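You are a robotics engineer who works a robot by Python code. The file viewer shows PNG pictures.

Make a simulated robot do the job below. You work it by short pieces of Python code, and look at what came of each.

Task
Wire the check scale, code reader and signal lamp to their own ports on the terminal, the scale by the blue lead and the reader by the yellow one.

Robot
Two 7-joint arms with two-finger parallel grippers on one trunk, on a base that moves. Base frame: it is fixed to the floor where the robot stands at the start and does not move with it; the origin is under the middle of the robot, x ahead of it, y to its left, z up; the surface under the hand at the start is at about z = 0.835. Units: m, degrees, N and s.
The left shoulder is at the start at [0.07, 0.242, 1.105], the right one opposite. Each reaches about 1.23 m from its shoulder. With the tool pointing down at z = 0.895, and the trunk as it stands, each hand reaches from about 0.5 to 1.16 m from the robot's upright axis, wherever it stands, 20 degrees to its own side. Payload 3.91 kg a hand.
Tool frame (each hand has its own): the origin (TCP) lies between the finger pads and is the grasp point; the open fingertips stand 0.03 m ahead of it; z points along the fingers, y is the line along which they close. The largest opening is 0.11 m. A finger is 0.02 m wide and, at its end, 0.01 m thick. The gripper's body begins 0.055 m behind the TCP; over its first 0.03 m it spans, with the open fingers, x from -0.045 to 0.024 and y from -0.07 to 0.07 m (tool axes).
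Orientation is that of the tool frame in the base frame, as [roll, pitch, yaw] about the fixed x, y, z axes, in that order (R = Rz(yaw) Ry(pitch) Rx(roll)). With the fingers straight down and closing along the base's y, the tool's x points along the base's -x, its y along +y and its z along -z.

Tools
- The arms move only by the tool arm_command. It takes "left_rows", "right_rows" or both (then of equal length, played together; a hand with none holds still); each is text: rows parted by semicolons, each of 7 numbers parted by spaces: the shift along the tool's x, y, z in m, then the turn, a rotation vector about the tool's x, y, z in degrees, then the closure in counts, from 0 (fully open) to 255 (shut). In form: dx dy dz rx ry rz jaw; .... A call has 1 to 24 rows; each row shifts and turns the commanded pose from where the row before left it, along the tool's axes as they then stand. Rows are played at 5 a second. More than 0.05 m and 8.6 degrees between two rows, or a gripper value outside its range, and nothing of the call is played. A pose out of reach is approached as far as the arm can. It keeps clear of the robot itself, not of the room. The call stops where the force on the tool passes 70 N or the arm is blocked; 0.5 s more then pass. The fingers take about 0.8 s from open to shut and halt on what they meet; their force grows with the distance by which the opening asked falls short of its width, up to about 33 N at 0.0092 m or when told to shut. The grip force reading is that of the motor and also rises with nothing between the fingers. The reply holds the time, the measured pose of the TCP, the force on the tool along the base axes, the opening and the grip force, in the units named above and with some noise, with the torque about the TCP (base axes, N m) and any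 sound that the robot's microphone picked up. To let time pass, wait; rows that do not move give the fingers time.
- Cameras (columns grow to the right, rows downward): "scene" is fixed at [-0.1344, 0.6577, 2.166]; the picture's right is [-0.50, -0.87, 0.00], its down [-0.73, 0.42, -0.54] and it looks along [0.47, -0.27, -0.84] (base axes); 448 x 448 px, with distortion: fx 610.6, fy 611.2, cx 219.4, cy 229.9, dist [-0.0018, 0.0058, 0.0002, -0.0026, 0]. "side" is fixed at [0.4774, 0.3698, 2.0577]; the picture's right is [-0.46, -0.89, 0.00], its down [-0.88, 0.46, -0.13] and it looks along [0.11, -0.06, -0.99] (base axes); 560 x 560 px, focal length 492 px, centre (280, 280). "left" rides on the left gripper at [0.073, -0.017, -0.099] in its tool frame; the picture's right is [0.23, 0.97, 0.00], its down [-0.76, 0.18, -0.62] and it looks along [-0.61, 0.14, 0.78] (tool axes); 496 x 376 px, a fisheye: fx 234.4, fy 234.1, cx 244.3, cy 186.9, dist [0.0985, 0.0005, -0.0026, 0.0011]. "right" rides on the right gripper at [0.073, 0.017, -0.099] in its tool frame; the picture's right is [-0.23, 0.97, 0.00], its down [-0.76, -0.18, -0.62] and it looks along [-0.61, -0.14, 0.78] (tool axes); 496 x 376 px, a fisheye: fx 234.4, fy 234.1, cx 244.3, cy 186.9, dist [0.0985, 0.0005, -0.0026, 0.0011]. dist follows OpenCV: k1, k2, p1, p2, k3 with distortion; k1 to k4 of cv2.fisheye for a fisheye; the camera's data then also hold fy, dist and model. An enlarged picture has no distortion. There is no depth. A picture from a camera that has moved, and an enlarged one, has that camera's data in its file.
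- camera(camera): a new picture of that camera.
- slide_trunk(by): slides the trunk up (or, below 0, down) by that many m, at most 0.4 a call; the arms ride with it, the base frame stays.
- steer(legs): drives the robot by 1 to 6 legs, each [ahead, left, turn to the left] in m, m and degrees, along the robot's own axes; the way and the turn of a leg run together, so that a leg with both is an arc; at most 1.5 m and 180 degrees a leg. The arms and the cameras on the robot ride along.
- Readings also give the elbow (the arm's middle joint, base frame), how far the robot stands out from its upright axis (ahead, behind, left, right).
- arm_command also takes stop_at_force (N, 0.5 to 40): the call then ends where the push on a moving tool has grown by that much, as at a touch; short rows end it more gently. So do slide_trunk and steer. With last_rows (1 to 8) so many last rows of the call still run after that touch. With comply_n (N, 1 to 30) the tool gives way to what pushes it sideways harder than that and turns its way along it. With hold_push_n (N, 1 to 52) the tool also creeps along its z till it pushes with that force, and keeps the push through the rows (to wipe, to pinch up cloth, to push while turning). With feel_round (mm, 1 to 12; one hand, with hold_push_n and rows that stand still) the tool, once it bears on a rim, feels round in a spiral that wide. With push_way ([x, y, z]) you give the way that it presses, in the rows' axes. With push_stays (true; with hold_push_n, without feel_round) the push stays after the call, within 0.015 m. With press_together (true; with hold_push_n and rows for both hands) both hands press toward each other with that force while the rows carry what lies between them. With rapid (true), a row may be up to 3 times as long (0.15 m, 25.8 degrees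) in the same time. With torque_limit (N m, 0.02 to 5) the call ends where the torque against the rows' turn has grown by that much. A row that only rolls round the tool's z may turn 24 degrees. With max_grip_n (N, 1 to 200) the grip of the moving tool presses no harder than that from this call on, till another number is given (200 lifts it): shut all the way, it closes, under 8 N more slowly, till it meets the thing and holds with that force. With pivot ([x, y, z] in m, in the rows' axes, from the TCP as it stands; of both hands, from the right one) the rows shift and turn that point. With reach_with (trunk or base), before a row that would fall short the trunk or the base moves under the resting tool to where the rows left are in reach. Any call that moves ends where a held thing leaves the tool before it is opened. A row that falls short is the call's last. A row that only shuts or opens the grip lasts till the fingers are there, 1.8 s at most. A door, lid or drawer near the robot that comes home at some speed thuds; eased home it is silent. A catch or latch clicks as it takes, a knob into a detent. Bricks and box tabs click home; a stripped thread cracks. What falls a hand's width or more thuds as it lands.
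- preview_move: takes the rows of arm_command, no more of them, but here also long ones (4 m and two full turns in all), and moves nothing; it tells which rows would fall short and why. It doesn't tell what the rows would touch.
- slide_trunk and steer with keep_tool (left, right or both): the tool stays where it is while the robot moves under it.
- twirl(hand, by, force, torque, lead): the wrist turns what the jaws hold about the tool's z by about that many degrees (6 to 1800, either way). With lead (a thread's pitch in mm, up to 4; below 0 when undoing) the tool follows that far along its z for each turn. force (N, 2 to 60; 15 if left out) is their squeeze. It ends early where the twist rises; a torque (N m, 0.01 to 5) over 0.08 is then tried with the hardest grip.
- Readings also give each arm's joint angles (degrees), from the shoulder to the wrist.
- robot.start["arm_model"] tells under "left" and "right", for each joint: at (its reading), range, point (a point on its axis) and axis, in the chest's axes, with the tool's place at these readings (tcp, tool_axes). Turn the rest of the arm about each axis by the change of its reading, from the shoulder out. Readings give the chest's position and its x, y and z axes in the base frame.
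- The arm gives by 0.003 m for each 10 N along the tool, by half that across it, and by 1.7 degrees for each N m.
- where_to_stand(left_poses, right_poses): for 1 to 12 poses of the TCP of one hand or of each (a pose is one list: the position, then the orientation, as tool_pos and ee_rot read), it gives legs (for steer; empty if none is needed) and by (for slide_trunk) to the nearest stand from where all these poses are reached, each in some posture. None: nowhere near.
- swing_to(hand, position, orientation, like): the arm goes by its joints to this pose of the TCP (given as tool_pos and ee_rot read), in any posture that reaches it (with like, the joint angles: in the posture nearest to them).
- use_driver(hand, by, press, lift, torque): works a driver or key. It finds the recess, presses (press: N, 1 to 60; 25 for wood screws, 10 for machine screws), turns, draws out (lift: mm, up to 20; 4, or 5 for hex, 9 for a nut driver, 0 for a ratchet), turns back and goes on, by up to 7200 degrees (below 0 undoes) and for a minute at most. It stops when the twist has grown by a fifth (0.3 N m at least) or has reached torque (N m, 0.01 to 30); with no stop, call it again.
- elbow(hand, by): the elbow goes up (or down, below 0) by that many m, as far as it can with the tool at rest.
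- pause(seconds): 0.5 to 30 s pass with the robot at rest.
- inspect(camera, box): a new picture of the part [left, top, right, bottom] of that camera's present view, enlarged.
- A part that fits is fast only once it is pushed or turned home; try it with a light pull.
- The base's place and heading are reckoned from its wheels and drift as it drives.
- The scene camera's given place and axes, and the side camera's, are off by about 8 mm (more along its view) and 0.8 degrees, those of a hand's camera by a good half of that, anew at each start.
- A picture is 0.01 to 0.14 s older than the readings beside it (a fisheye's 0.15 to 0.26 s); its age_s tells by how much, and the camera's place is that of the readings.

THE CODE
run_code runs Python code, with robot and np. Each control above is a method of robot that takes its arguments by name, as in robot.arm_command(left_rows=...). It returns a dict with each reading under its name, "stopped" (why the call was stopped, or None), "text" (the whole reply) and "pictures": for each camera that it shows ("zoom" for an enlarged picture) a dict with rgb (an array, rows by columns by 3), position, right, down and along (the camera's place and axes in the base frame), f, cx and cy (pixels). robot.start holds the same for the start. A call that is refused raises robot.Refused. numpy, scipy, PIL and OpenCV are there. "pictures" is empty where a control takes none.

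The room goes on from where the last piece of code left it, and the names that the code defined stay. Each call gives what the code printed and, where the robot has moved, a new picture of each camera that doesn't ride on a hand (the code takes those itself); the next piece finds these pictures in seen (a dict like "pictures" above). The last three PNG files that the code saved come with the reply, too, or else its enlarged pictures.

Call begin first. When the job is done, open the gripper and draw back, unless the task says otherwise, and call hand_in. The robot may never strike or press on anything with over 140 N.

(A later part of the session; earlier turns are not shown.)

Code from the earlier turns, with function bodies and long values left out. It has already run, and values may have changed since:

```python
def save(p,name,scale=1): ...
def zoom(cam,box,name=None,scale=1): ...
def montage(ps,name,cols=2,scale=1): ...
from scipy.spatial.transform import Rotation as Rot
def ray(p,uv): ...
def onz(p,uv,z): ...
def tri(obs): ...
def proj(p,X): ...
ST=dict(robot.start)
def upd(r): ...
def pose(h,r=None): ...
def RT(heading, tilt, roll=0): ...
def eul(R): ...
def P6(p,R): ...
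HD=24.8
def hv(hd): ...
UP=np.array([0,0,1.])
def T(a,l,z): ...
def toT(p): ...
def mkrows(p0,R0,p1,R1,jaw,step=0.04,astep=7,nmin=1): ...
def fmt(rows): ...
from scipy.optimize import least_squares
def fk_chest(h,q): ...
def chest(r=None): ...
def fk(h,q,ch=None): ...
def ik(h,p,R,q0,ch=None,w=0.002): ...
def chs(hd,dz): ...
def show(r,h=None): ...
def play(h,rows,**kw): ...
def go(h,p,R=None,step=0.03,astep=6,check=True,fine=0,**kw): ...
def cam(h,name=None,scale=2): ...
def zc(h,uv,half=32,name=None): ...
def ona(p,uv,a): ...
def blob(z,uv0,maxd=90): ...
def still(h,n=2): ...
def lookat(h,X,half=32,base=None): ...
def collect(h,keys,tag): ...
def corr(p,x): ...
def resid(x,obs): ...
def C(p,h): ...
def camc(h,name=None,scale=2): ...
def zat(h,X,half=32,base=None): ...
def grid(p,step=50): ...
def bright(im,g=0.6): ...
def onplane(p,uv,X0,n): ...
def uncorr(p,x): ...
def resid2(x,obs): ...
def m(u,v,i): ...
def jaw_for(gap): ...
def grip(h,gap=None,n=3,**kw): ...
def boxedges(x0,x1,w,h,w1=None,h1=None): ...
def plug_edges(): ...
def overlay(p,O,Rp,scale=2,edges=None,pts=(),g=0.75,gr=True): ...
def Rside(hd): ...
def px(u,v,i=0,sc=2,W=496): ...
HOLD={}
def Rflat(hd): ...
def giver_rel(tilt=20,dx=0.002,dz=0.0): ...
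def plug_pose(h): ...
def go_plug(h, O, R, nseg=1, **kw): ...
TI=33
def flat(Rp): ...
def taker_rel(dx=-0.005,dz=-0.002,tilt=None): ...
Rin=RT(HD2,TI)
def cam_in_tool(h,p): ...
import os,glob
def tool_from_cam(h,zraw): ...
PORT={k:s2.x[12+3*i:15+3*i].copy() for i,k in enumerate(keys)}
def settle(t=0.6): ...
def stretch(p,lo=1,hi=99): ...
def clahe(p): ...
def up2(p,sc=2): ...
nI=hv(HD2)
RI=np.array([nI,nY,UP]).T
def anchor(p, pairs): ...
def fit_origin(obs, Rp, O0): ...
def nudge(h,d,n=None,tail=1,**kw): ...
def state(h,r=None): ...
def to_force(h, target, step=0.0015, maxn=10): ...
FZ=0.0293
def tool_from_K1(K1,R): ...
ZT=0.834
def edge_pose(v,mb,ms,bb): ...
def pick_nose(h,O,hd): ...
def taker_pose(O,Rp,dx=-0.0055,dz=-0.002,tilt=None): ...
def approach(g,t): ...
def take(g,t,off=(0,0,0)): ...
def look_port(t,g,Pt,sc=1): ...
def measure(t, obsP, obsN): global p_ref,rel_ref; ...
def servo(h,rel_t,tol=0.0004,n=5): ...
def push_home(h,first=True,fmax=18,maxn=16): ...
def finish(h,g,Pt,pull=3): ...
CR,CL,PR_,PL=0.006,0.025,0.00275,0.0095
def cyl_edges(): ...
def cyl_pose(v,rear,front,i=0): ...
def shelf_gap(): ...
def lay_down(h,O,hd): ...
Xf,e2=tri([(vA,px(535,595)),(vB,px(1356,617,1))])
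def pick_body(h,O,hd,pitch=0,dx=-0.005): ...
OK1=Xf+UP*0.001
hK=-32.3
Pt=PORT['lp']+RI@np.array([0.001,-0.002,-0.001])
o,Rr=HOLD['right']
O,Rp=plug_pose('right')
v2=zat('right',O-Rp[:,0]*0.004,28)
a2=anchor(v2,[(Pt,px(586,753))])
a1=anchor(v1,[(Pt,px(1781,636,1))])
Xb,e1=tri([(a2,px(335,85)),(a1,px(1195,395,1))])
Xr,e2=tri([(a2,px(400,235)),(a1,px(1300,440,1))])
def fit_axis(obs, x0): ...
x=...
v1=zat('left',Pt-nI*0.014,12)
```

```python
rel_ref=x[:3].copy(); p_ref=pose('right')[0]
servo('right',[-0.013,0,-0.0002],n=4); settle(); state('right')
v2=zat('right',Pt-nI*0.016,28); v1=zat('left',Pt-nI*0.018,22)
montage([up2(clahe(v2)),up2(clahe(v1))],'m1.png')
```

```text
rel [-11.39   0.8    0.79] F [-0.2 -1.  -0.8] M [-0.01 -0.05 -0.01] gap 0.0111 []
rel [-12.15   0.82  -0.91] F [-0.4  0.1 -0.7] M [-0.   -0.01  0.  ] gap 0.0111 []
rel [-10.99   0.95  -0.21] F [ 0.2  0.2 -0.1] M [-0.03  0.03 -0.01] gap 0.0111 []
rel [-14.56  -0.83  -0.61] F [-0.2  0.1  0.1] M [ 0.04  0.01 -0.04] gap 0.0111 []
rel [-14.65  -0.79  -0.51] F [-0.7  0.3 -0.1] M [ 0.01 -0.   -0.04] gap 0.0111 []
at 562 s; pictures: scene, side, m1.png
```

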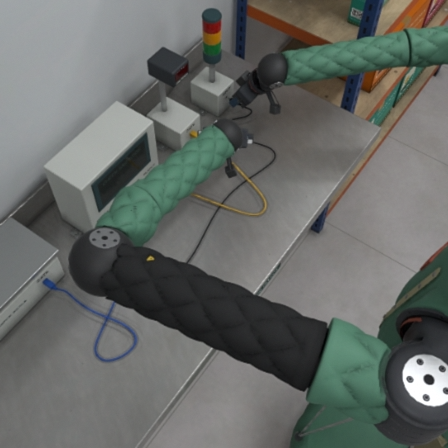

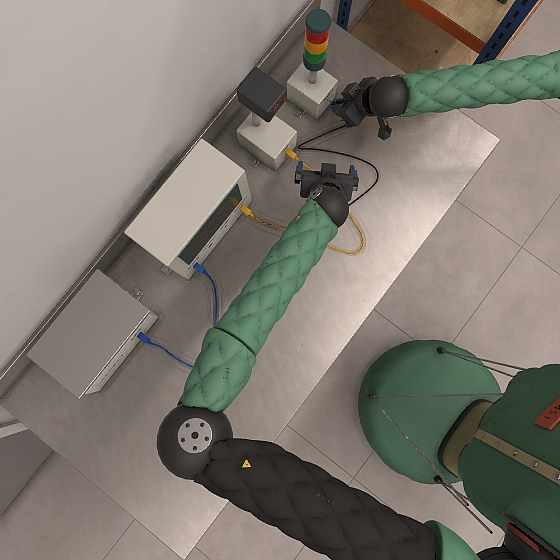

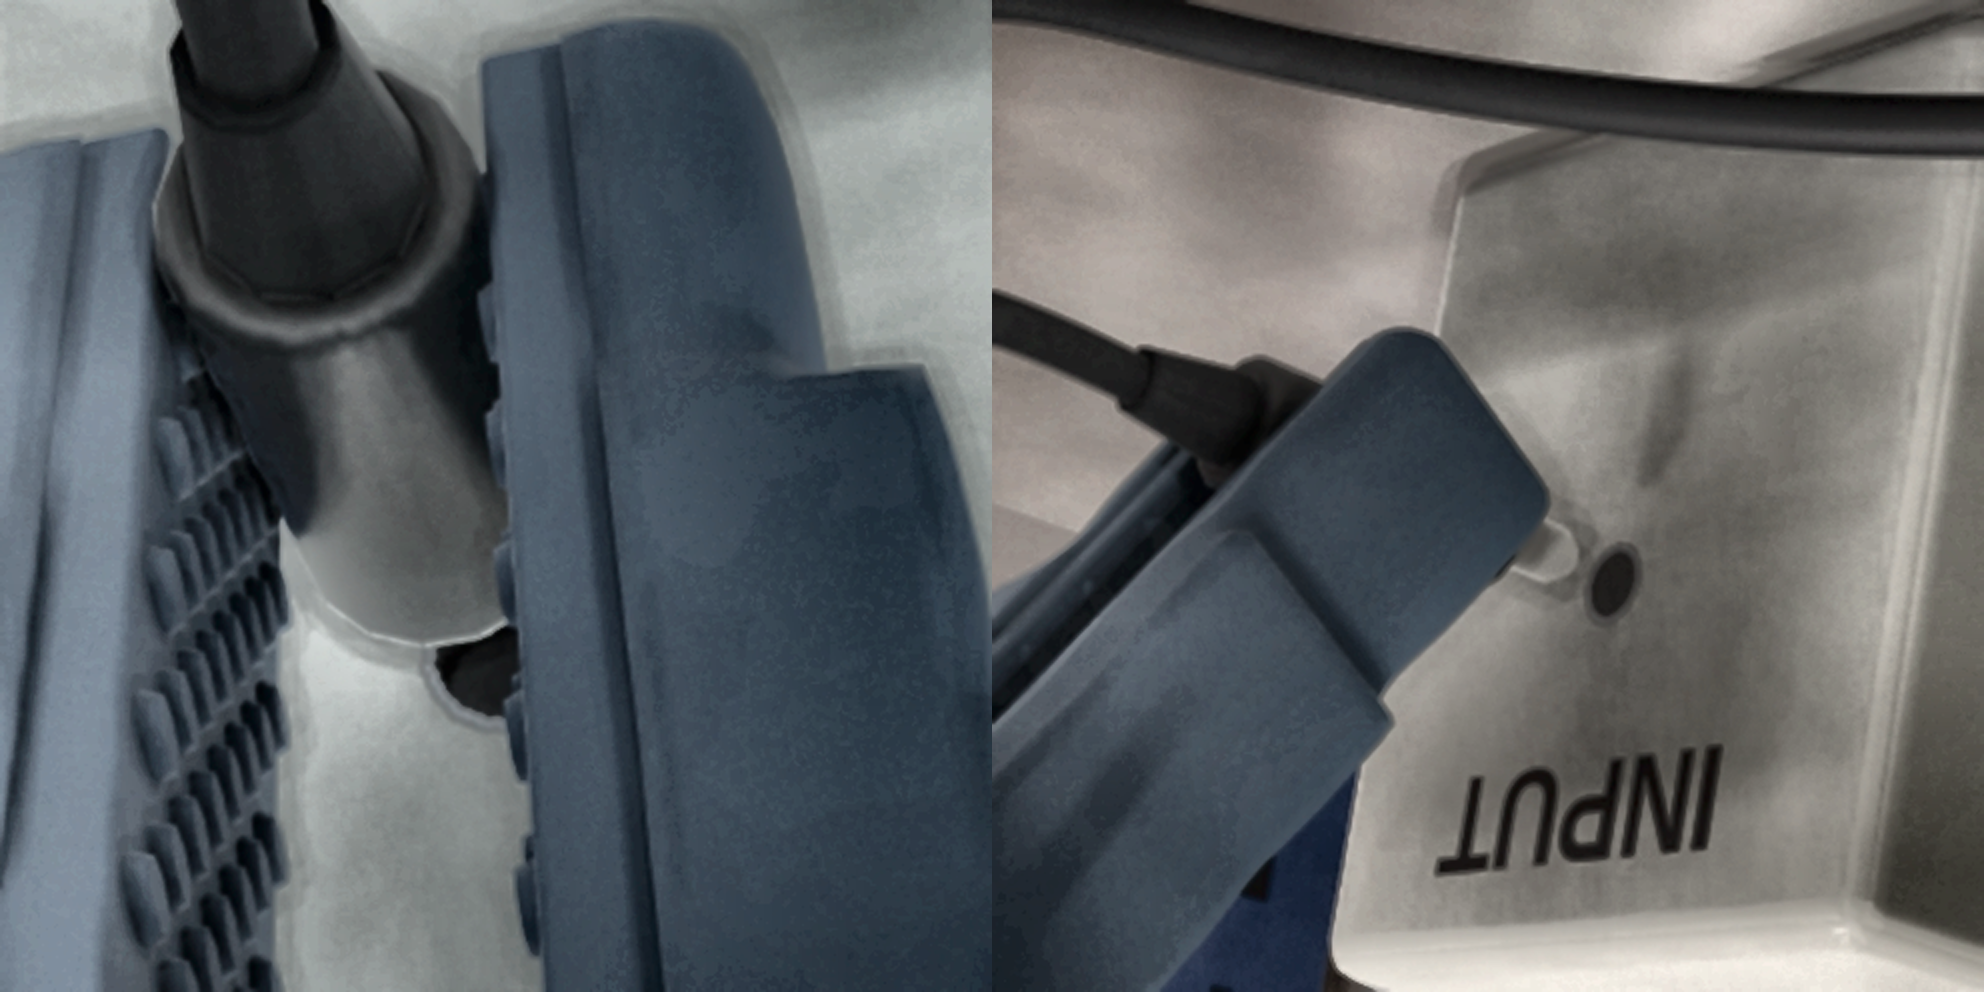

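```python
a2=anchor(v2,[(Pt,px(500,652))]); a1=anchor(v1,[(Pt,px(1613,581,1))])
x=fit_axis([(a2,-0.038,px(255,54)),(a1,-0.038,px(1130,378,1)),(a2,-0.027,px(320,204)),(a1,-0.027,px(1232,420,1)),(a2,0,px(430,512)),(a1,PL,px(1570,560,1))],[-0.014,0,0])
rel_ref=x[:3].copy(); rel_ref[2]+=PL*np.sin(x[4]); p_ref=pose('right')[0]
def push_pin(h,fmax=16,maxn=18,step=0.0015):
    for i in range(maxn):
        rel=rel_ref+RI.T@(pose(h)[0]-p_ref); F=RI.T@np.array(ST[h+'_contact_force'])
        lat=np.array([0,-rel[1],-rel[2]])*0.4 if rel[0]<-0.008 else np.array([0,*np.clip(F[1:]*0.0001*(np.abs(F[1:])>2),-0.0004,0.0004)])
        r=nudge(h,RI@(np.array([step,0,0])+lat),n=2,tail=2,stop_at_force=12); rel,F=state(h)
        if r.get('stopped') or F[0]<-fmax or (rel[0]<-6.5 and F[0]<-7): break
    return rel,F
if np.abs(rel_ref[1:]).max()<0.0013:
    push_pin('right')
    v2=zat('right',Pt-nI*0.016,28); v1=zat('left',Pt-nI*0.018,22)
    montage([up2(clahe(v2)),up2(clahe(v1))],'m1.png',scale=0.8)
```

```text
origin [-14.79  -0.56  -0.82] yaw,pitch [-0.   1.1] err [0.17 0.14 0.22 0.48 0.25 0.4 ]
rel [-13.33  -0.02  -0.25] F [ 0.8 -0.2 -0.3] M [-0.01  0.05  0.02] gap 0.0111 []
rel [-11.48   0.67   0.55] F [ 0.1 -0.  -0.3] M [0.   0.05 0.04] gap 0.0111 []
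rel [-9.63  0.38  0.25] F [-1.3 -0.8  0.3] M [-0.    0.01  0.03] gap 0.0111 []
rel [-9.62 -0.07  0.55] F [-0.6  1.7  1.8] M [ 0.06 -0.04  0.07] gap 0.0111 []
rel [-7.77  0.84  1.15] F [-2.8  3.   1.8] M [ 0.04 -0.04  0.1 ] gap 0.0111 []
rel [-7.24  1.04 -0.75] F [-4.4  2.8  2.5] M [ 0.03 -0.03  0.12] gap 0.0111 []
rel [-5.43  0.43  1.35] F [-5.4  3.6  0.1] M [0.04 0.07 0.12] gap 0.0111 []
rel [-4.94  0.54  1.35] F [-7.2  2.4  0.6] M [0.02 0.14 0.12] gap 0.0111 []
rel [-3.92 -0.59  0.65] F [-10.9   2.8   3.6] M [0.07 0.1  0.15] gap 0.0111 []
rel [-1.61  1.32 -0.05] F [-9.3  2.3  1.1] M [0.07 0.15 0.07] gap 0.0111 []
rel [-0.99  1.48  0.05] F [-8.2  1.3  0.7] M [0.03 0.15 0.05] gap 0.0111 ['heard: snap']
rel [1.24 0.57 0.35] F [-9.5  0.3  1.5] M [-0.02  0.19  0.03] gap 0.0111 []
rel [1.37 0.62 0.55] F [-15.2   0.4   1. ] M [-0.02  0.29  0.  ] gap 0.0111 []
rel [1.46 0.58 0.55] F [-19.7   0.9   3.9] M [0.05 0.33 0.03] gap 0.0111 []
at 576 s; pictures: scene, side, m1.png
```

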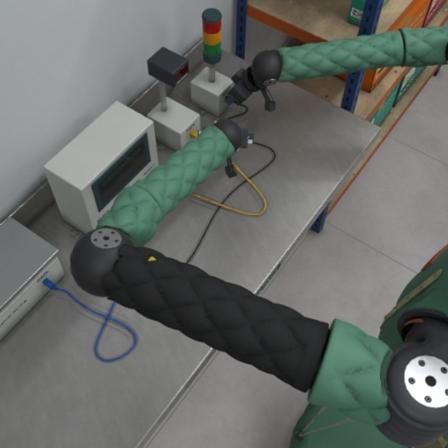

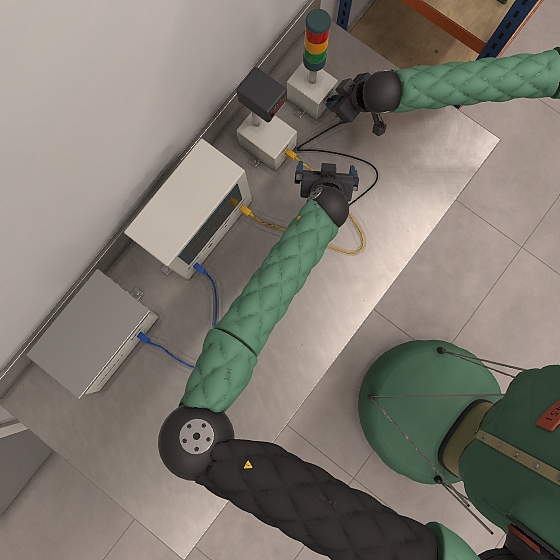

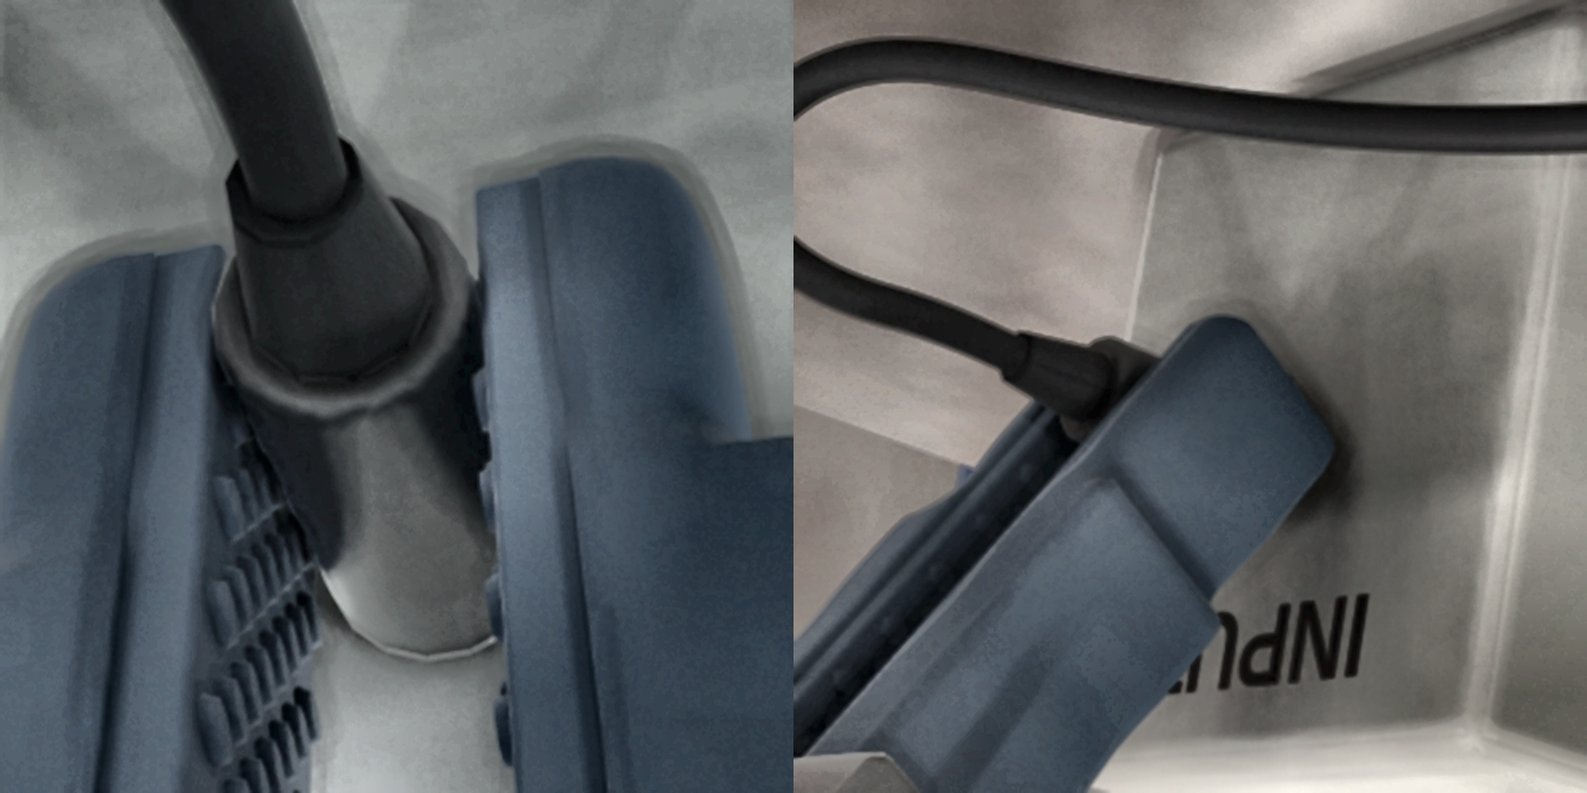

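```python
finish('right','left',Pt,pull=2); shelf_gap()
os.replace('m1.png','m2.png')
cam('right','r.png')
```

```text
rel [1.46 0.58 0.45] F [-16.5   0.7   3.6] M [0.03 0.29 0.02] gap 0.0111 []
rel [1.33 0.53 0.35] F [-8.8  1.3  2.1] M [0.04 0.19 0.03] gap 0.0111 []
rel [1.19 0.48 0.25] F [-6.4  2.7  2.3] M [0.05 0.16 0.1 ] gap 0.0111 []
rel [1.1  0.52 0.15] F [-1.9  2.2  1.1] M [0.04 0.07 0.05] gap 0.0111 []
rel [0.97 0.47 0.05] F [2.7 2.4 2.6] M [ 0.06 -0.09  0.05] gap 0.0111 []
rel [1.01 0.56 0.05] F [ 0.5 -0.   3. ] M [-0.   -0.05 -0.02] gap 0.0111 []
rel [1.05 0.65 0.15] F [-3.8  0.2  2.4] M [-0.02  0.01  0.01] gap 0.0111 []
rel [1.14 0.61 0.25] F [-9.1 -0.2  3.2] M [0.01 0.05 0.03] gap 0.0111 []
rel [1.24 0.57 0.35] F [-12.4   1.6   3.7] M [0.04 0.16 0.04] gap 0.0111 []
rel [1.24 0.57 0.25] F [-9.3 -0.   3.7] M [ 0.02  0.13 -0.01] gap 0.0111 []
rel [1.14 0.61 0.15] F [-3.6  1.   2.4] M [ 0.02  0.06 -0.02] gap 0.0111 []
rel [-0.72  1.35  1.55] F [-0.3  1.1  0. ] M [ 0.   -0.01  0.01] gap 0.0281 []
elbow [ 0.287 -0.734  1.177] axis-to-shelf 0.157
at 589 s; pictures: scene, side, m2.png, r.png
```

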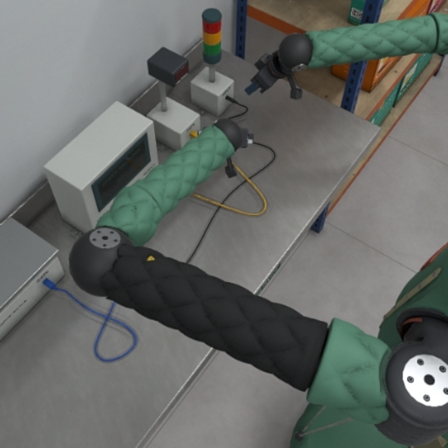

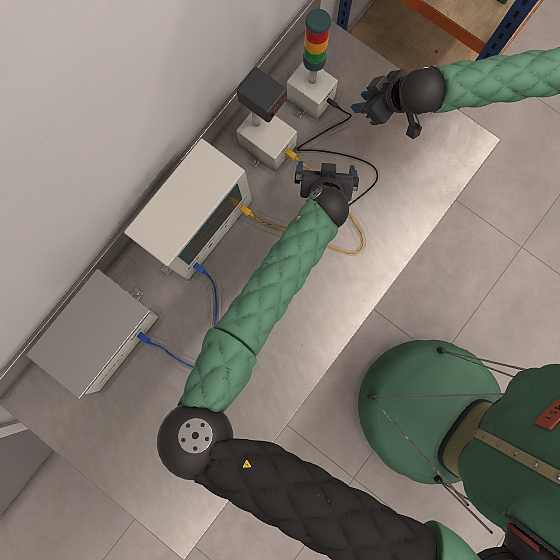

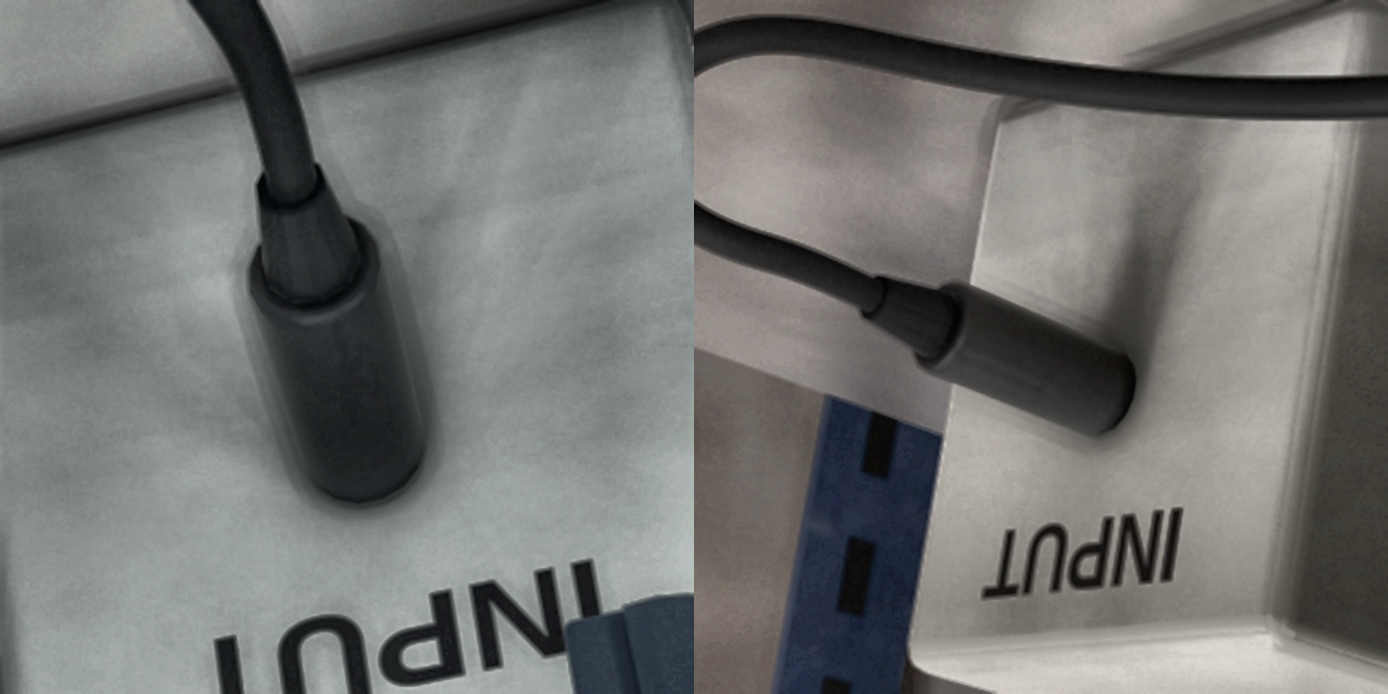

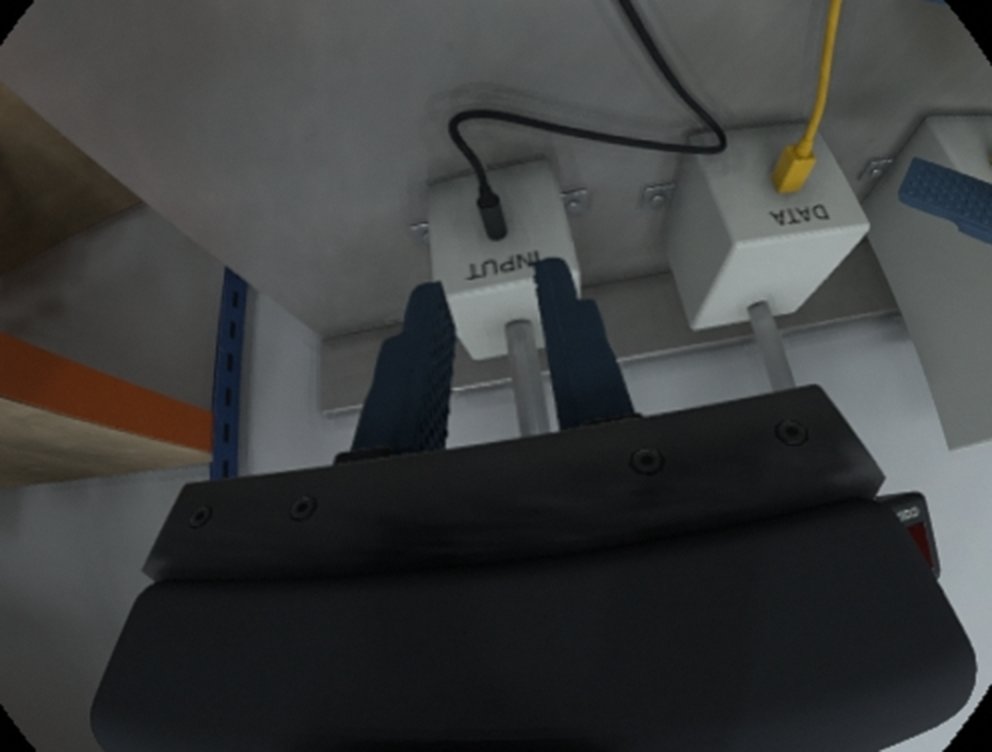

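```python
go('left',T(0.72,-0.15,1.05),RT(HD-56,40))
go('left',T(0.66,0.33,1.06),RT(HD-90,30))
go('right',T(0.70,-0.28,1.03),RT(50,TI)); shelf_gap()
OK2=T(0.655,0.13,0.840); hK=118; Rk=RT(hK,TI)
go('right',tool_from_K1(OK2+UP*0.13-hv(hK)*0.04,Rk),Rk); shelf_gap()
go('right',tool_from_K1(OK2+UP*0.045-hv(hK)*0.02,Rk),Rk); settle(); shelf_gap()
go('left',T(0.74,0.27,1.0),RT(HD-120,30)); settle(); show(ST)
vA=zat('right',OK2-hv(hK)*0.008,32); vB=zat('left',OK2-hv(hK)*0.012,24)
montage([overlay(vA,None,None,pts=[OK2],g=0.6),overlay(vB,None,None,pts=[OK2],g=0.6)],'m1.png')
```

```text
elbow [ 0.302 -0.725  1.182] axis-to-shelf 0.206
elbow [ 0.513 -0.521  1.123] axis-to-shelf 0.179
elbow [ 0.509 -0.499  1.077] axis-to-shelf 0.2
left T [0.7415 0.2693 1.    ] rot [-179.9, 30.3, 84.7] F [-0.2, -0.2, -0.7] M [-0.01, 0.01, 0.02] gap 0.1098 0.0 q [97.7, 55.4, -109.2, 100.9, 122.6, -70.8, -84.2]
right T [0.659  0.0876 0.9051] rot [-179.9, 33.0, -62.1] F [-0.7, 0.2, -0.1] M [-0.04, -0.01, 0.0] gap 0.0281 0.1 q [67.4, 31.9, -84.0, 110.6, 79.4, -59.0, -18.4]
at 605 s; pictures: scene, side, m1.png
```

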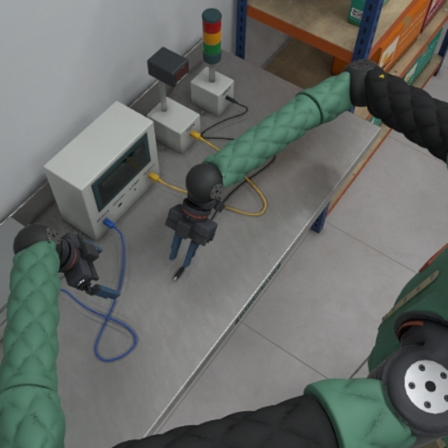

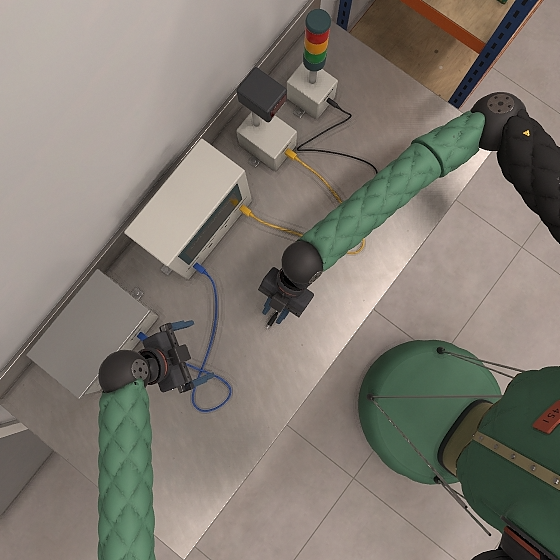

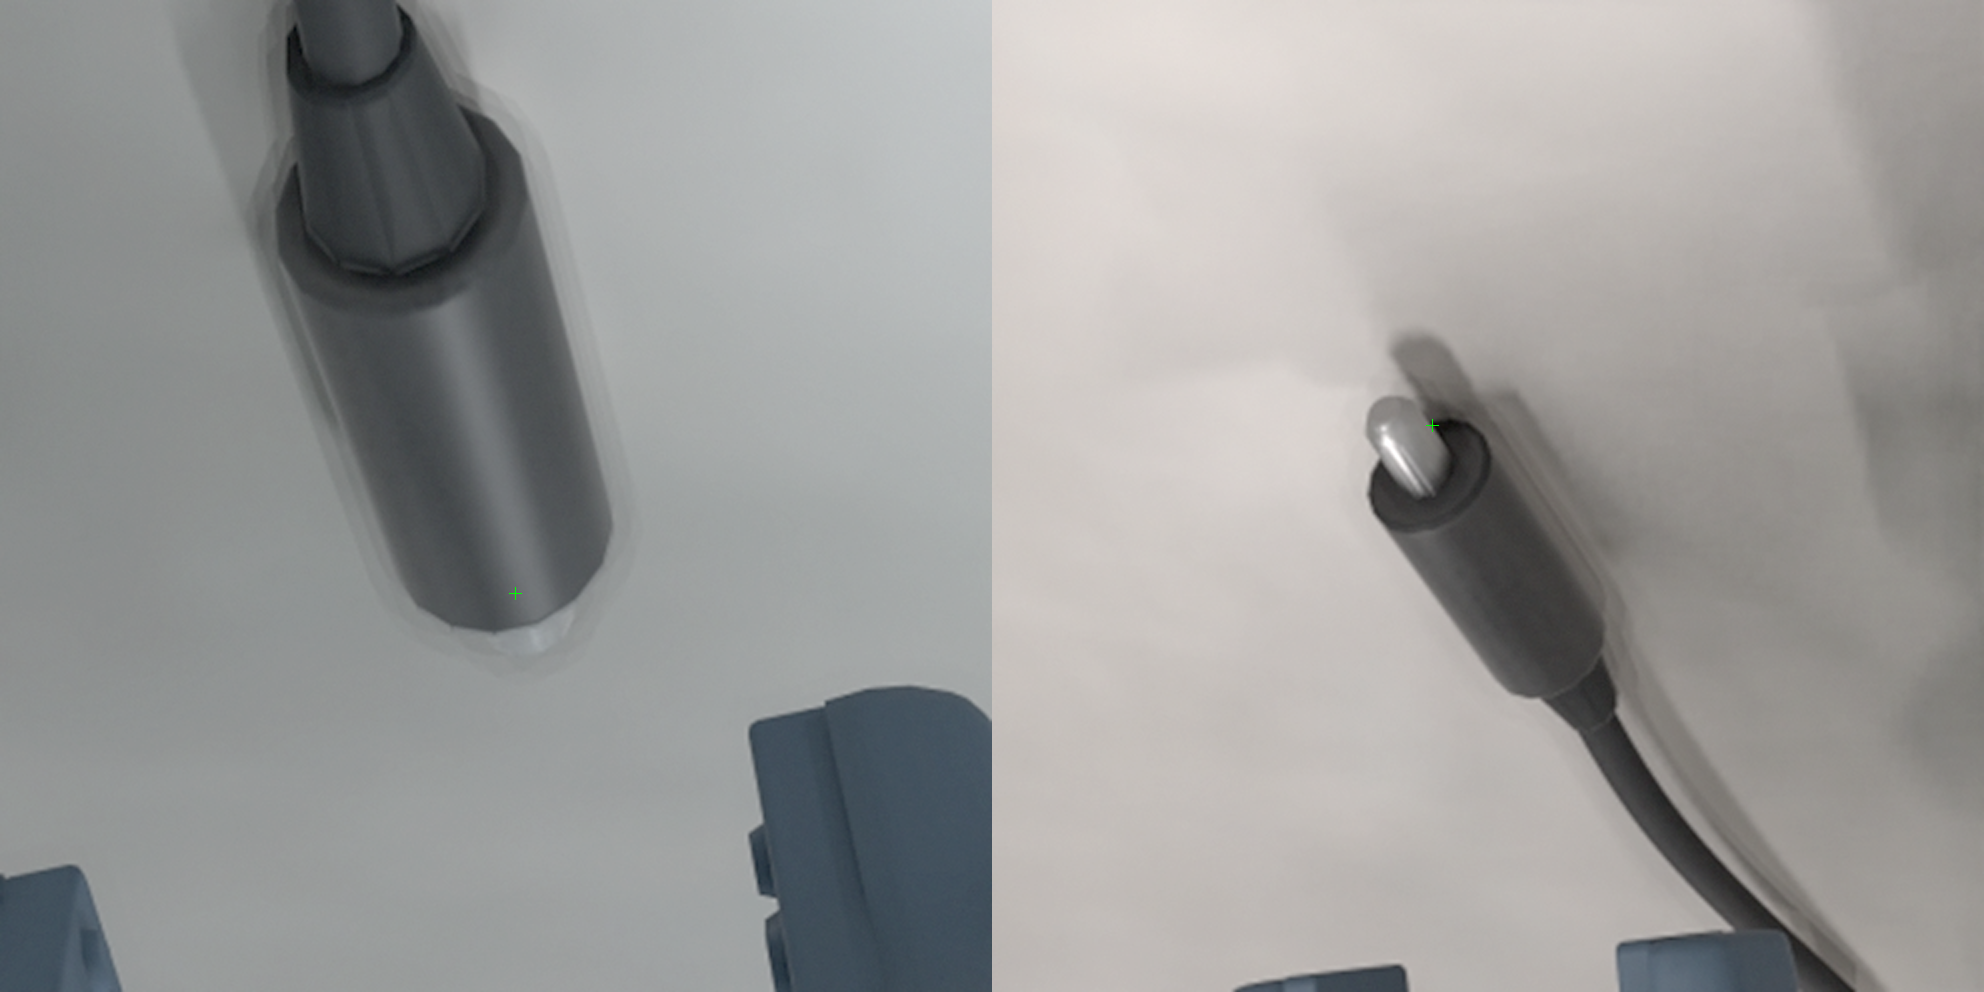

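```python
OK2,hK=cyl_pose(vA,[(278,232),(522,160)],[(403,580),(613,515)])
Xr,e1=tri([(vA,px(400,196)),(vB,px(1553,652,1))]); Xf,e2=tri([(vA,px(508,548)),(vB,px(1430,476,1))]); d=Xf-Xr
pit=np.degrees(np.arcsin(d[2]/np.linalg.norm(d))); print(toT(Xr),toT(Xf),e1,e2,np.linalg.norm(d),pit)
assert abs(pit)<5
pick_body('right',OK2,hK,0,dx=-0.0055); shelf_gap()
assert 0.009<ST['right_finger_gap']<0.013
Pt=PORT['tL']+RI@np.array([0.002,-0.002,-0.0005])
go_plug('right',T(0.70,0.06,0.90),RT(85,TI)); shelf_gap()
go_plug('right',T(0.77,0.005,0.905),RT(40,TI))
r=go_plug('right',Pt-nI*0.06+UP*0.005,Rin,step=0.01); shelf_gap()
go('left',T(0.755,0.17,0.955),RT(HD-56,42))
r=go_plug('right',Pt-nI*0.024,Rin,step=0.008,stop_at_force=5); settle(); show(ST)
O,Rp=plug_pose('right')
v2=zat('right',Pt-nI*0.024,28); v1=zat('left',Pt-nI*0.026,22)
montage([up2(clahe(v2)),up2(clahe(v1))],'m1.png')
```

```text
O [0.5419 0.3886 0.8401] [0.655  0.1255 0.8401] hd 118.69342571234723 len 0.0288630900087084 dia 0.012028948782128695 0.012231623648574963
[0.6558 0.0964 0.8408] [0.654  0.1247 0.8411] [0.0010949112582128665, 0.0010949112582126733] [0.0010237329438884044, 0.001023732943888424] 0.028340734049626757 0.6588956312042455
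STOPPED stopped in row 7 (right hand): the force on the tool changed by as much as was asked; the commanded pose now lies on the row's line, as far along as the tool got
K1 [0.5451 0.3839 0.8465] want [0.5446 0.3838 0.8443] K2 [0.5527 0.37   0.8362]
right T [0.6561 0.0959 0.8661] rot [179.8, 32.9, -61.3] F [0.2, -0.1, 0.0] M [0.0, 0.03, 0.0] gap 0.0111 33.0 q [65.2, 30.5, -85.5, 108.6, 77.4, -57.4, -19.9]
right T [0.655  0.0958 0.8906] rot [-179.7, 33.2, -61.2] F [0.8, 0.3, 0.0] M [0.05, 0.01, -0.02] gap 0.0111 33.0 q [66.4, 30.8, -84.5, 109.9, 78.2, -58.5, -19.0]
elbow [ 0.514 -0.492  1.066] axis-to-shelf 0.205
elbow [ 0.489 -0.536  1.075] axis-to-shelf 0.179
elbow [ 0.505 -0.472  1.035] axis-to-shelf 0.226
left T [0.755  0.169  0.9553] rot [-179.7, 41.8, 149.0] F [-0.1, -0.2, 0.0] M [0.03, 0.0, 0.07] gap 0.1098 0.1 q [102.3, 52.7, -123.2, 115.1, 77.8, -24.2, 11.9]
right T [ 0.8304 -0.0011  0.9096] rot [179.7, 33.1, -155.4] F [-0.3, 0.3, -0.2] M [-0.02, 0.0, 0.01] gap 0.0111 33.0 q [62.5, 27.3, -75.0, 102.1, 35.1, -84.3, 70.0]
at 627 s; pictures: scene, side, m1.png
```

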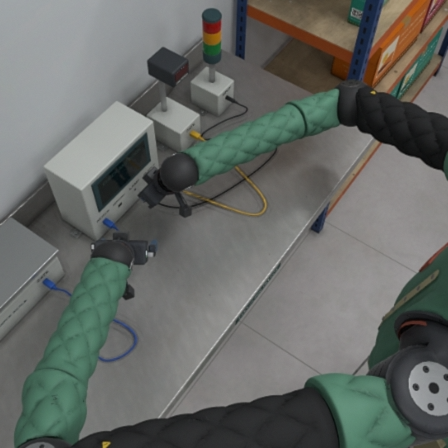

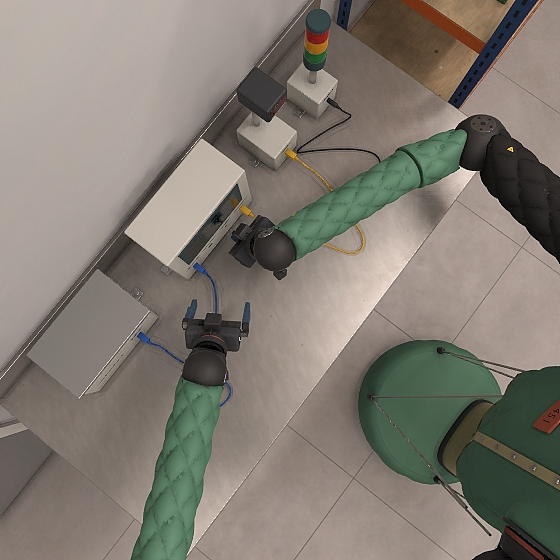

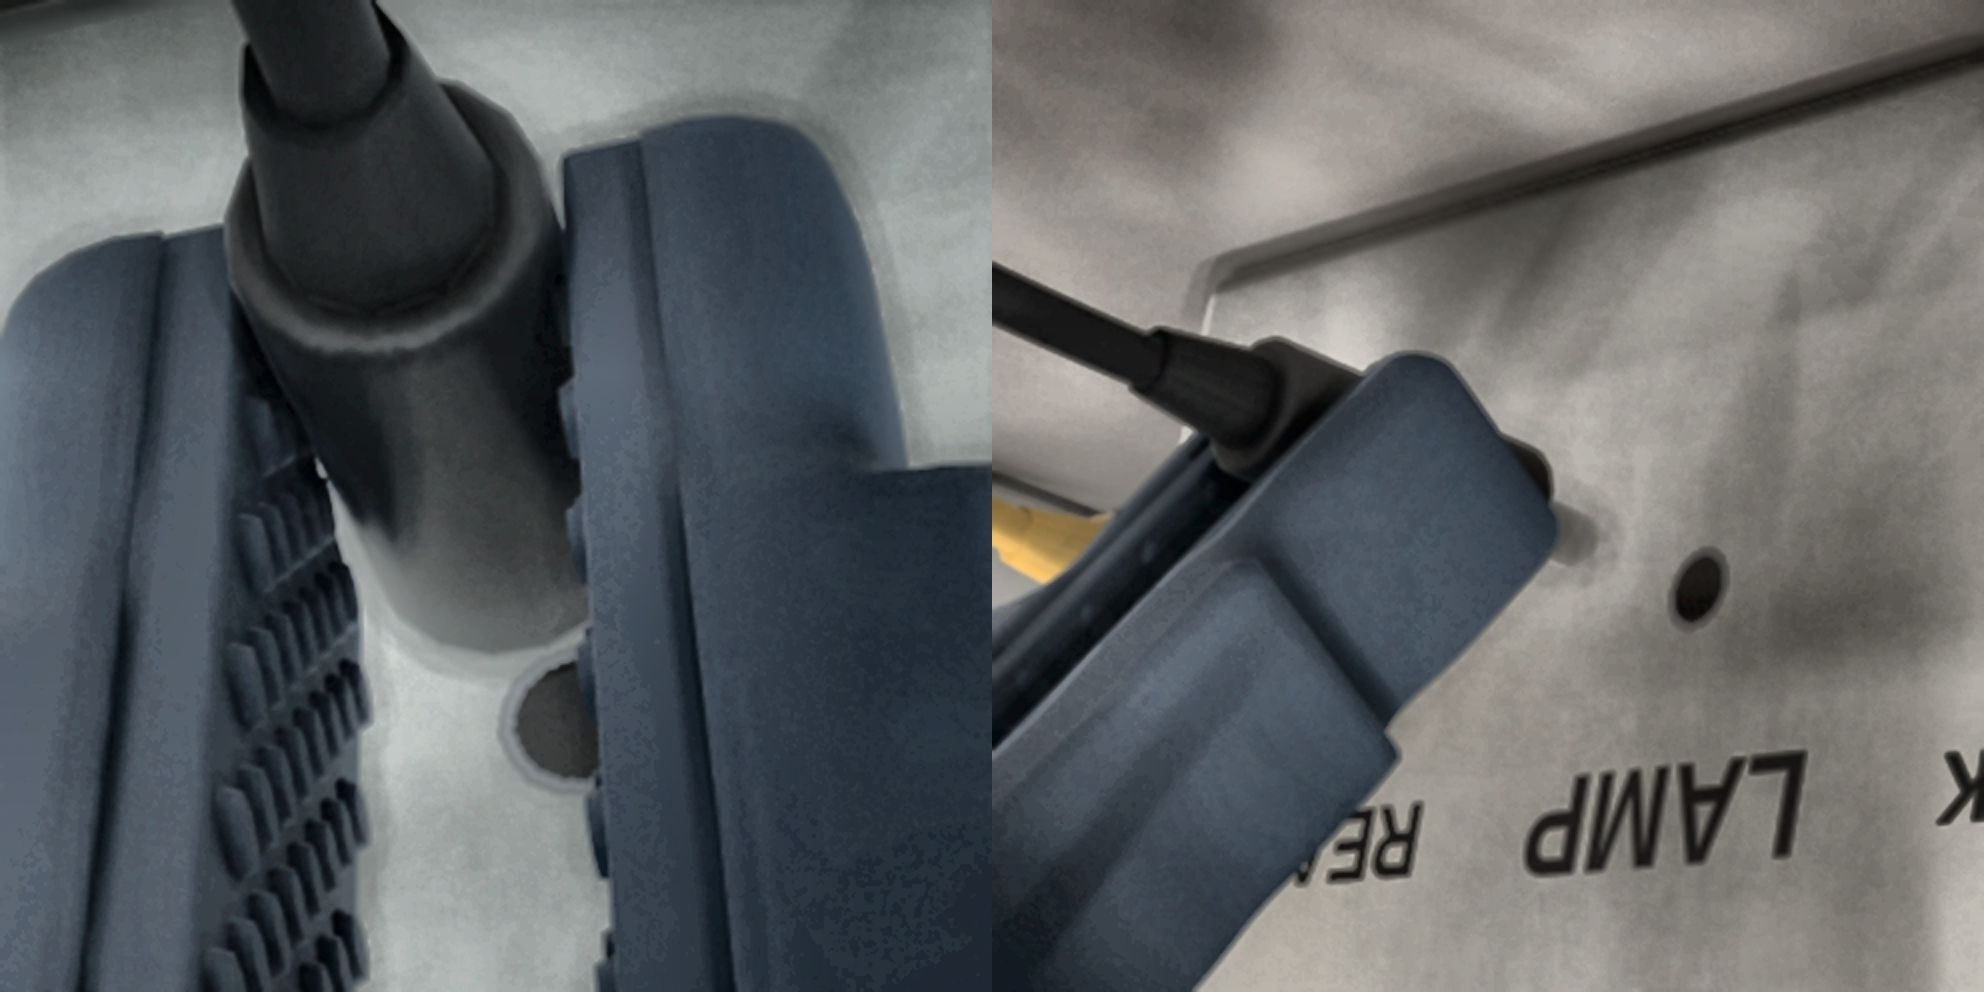

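```python
a2=anchor(v2,[(Pt,px(574,720))]); a1=anchor(v1,[(Pt,px(1699,590,1))])
x=fit_axis([(a2,-0.038,px(322,75)),(a1,-0.038,px(1147,358,1)),(a2,-0.027,px(385,213)),(a1,-0.027,px(1250,405,1)),(a2,0,px(500,526)),(a1,PL,px(1592,543,1))],[-0.024,0,0])
rel_ref=x[:3].copy(); rel_ref[2]+=PL*np.sin(x[4]); p_ref=pose('right')[0]
servo('right',[-0.0145,0,0],n=3); settle(); state('right')
v2=zat('right',Pt-nI*0.016,28); v1=zat('left',Pt-nI*0.018,22)
montage([up2(clahe(v2)),up2(clahe(v1))],'m1.png')
```

```text
origin [-23.41   0.31   0.14] yaw,pitch [ 0.5 -0.3] err [0.61 0.4  0.18 0.6  0.27 0.34]
rel [-15.31  -0.98  -0.61] F [ 0.6  0.7 -0.6] M [-0.    0.02  0.03] gap 0.0111 []
rel [-15.05  -0.66  -0.21] F [-0.5  0.2  0.4] M [ 0.01 -0.    0.03] gap 0.0111 []
rel [-13.72  -0.39   1.29] F [-0.1  0.   0.4] M [ 0.01 -0.    0.03] gap 0.0111 []
rel [-13.72  -0.39   1.19] F [-0.1 -0.3  0. ] M [-0.03  0.03 -0.02] gap 0.0111 []
at 631 s; pictures: scene, side, m1.png
```

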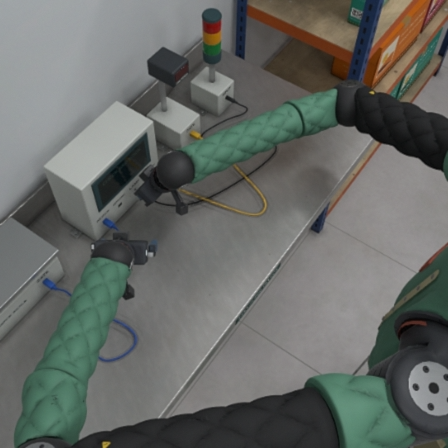

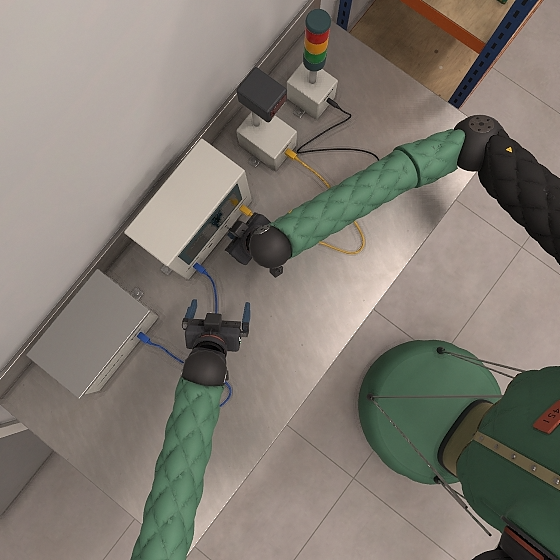

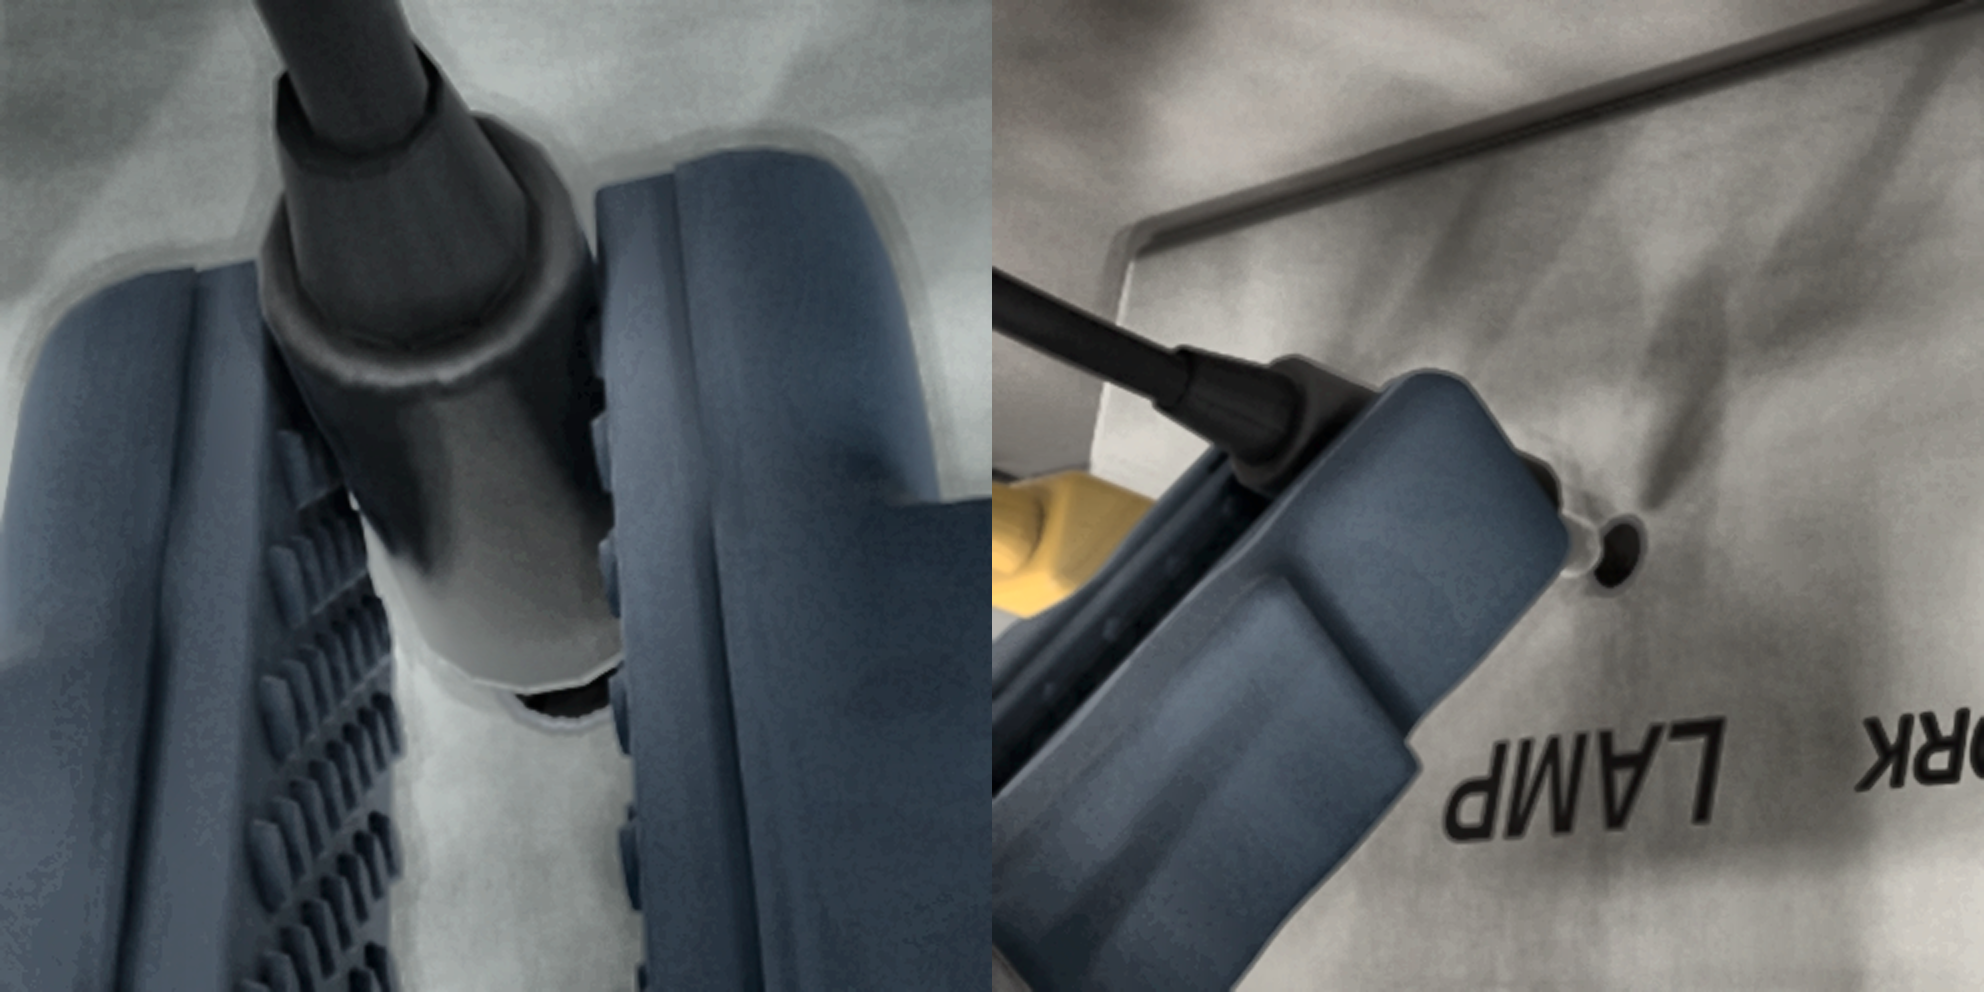

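```python
a2=anchor(v2,[(Pt,px(575,657))]); a1=anchor(v1,[(Pt,px(1619,554,1))])
x=fit_axis([(a2,-0.038,px(355,107)),(a1,-0.038,px(1170,376,1)),(a2,-0.027,px(418,245)),(a1,-0.027,px(1270,423,1)),(a2,0,px(533,558)),(a1,PL,px(1593,553,1))],[-0.014,0,0])
rel_ref=x[:3].copy(); rel_ref[2]+=PL*np.sin(x[4]); p_ref=pose('right')[0]
if np.abs(rel_ref[1:]).max()<0.0016:
    push_pin('right')
    v2=zat('right',Pt-nI*0.016,28); v1=zat('left',Pt-nI*0.018,22)
    montage([up2(clahe(v2)),up2(clahe(v1))],'m1.png',scale=0.8)
```

```text
origin [-13.     0.12   0.94] yaw,pitch [0.4 0. ] err [0.22 0.17 0.46 0.38 0.16 0.25]
rel [-10.3    0.97   0.14] F [-0.6  0.3 -0.4] M [-0.02 -0.   -0.02] gap 0.0111 []
rel [-8.52 -0.17  0.04] F [ 1.3 -0.1  0. ] M [ 0.01  0.02 -0.01] gap 0.0111 []
rel [-7.93  1.1  -0.46] F [-0.9 -1.2 -2. ] M [-0.02  0.1  -0.03] gap 0.0111 []
rel [-7.62 -0.14 -0.26] F [-1.6 -1.4 -1.9] M [-0.04  0.07 -0.02] gap 0.0111 []
rel [-6.71  0.65 -0.56] F [-4.  -2.2 -2.1] M [-0.02  0.16 -0.06] gap 0.0111 []
rel [-6.17  0.62 -0.56] F [-5.9 -0.7 -1.5] M [-0.04  0.17 -0.05] gap 0.0111 []
rel [-5.11 -0.19 -0.26] F [-7.6 -0.7 -1.3] M [-0.04  0.25  0.02] gap 0.0111 []
rel [-4.   -0.15  0.44] F [-9.5 -0.1 -0.7] M [-0.    0.29 -0.05] gap 0.0111 []
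rel [-3.4   0.67  0.94] F [-12.9  -3.5  -0.9] M [-0.09  0.35 -0.12] gap 0.0111 []
rel [-0.63 -0.49  0.54] F [-8.7 -2.  -1. ] M [-0.08  0.27 -0.03] gap 0.0111 ['heard: snap']
rel [-0.05 -0.42  0.54] F [-9.4 -2.3 -1.6] M [-0.05  0.27 -0.06] gap 0.0111 []
rel [0.18 0.57 1.04] F [-14.6  -1.9  -1.2] M [-0.04  0.35 -0.08] gap 0.0111 []
rel [0.18 0.57 1.14] F [-17.9  -1.9   0.1] M [-0.07  0.38 -0.1 ] gap 0.0111 []
at 644 s; pictures: scene, side, m1.png
```

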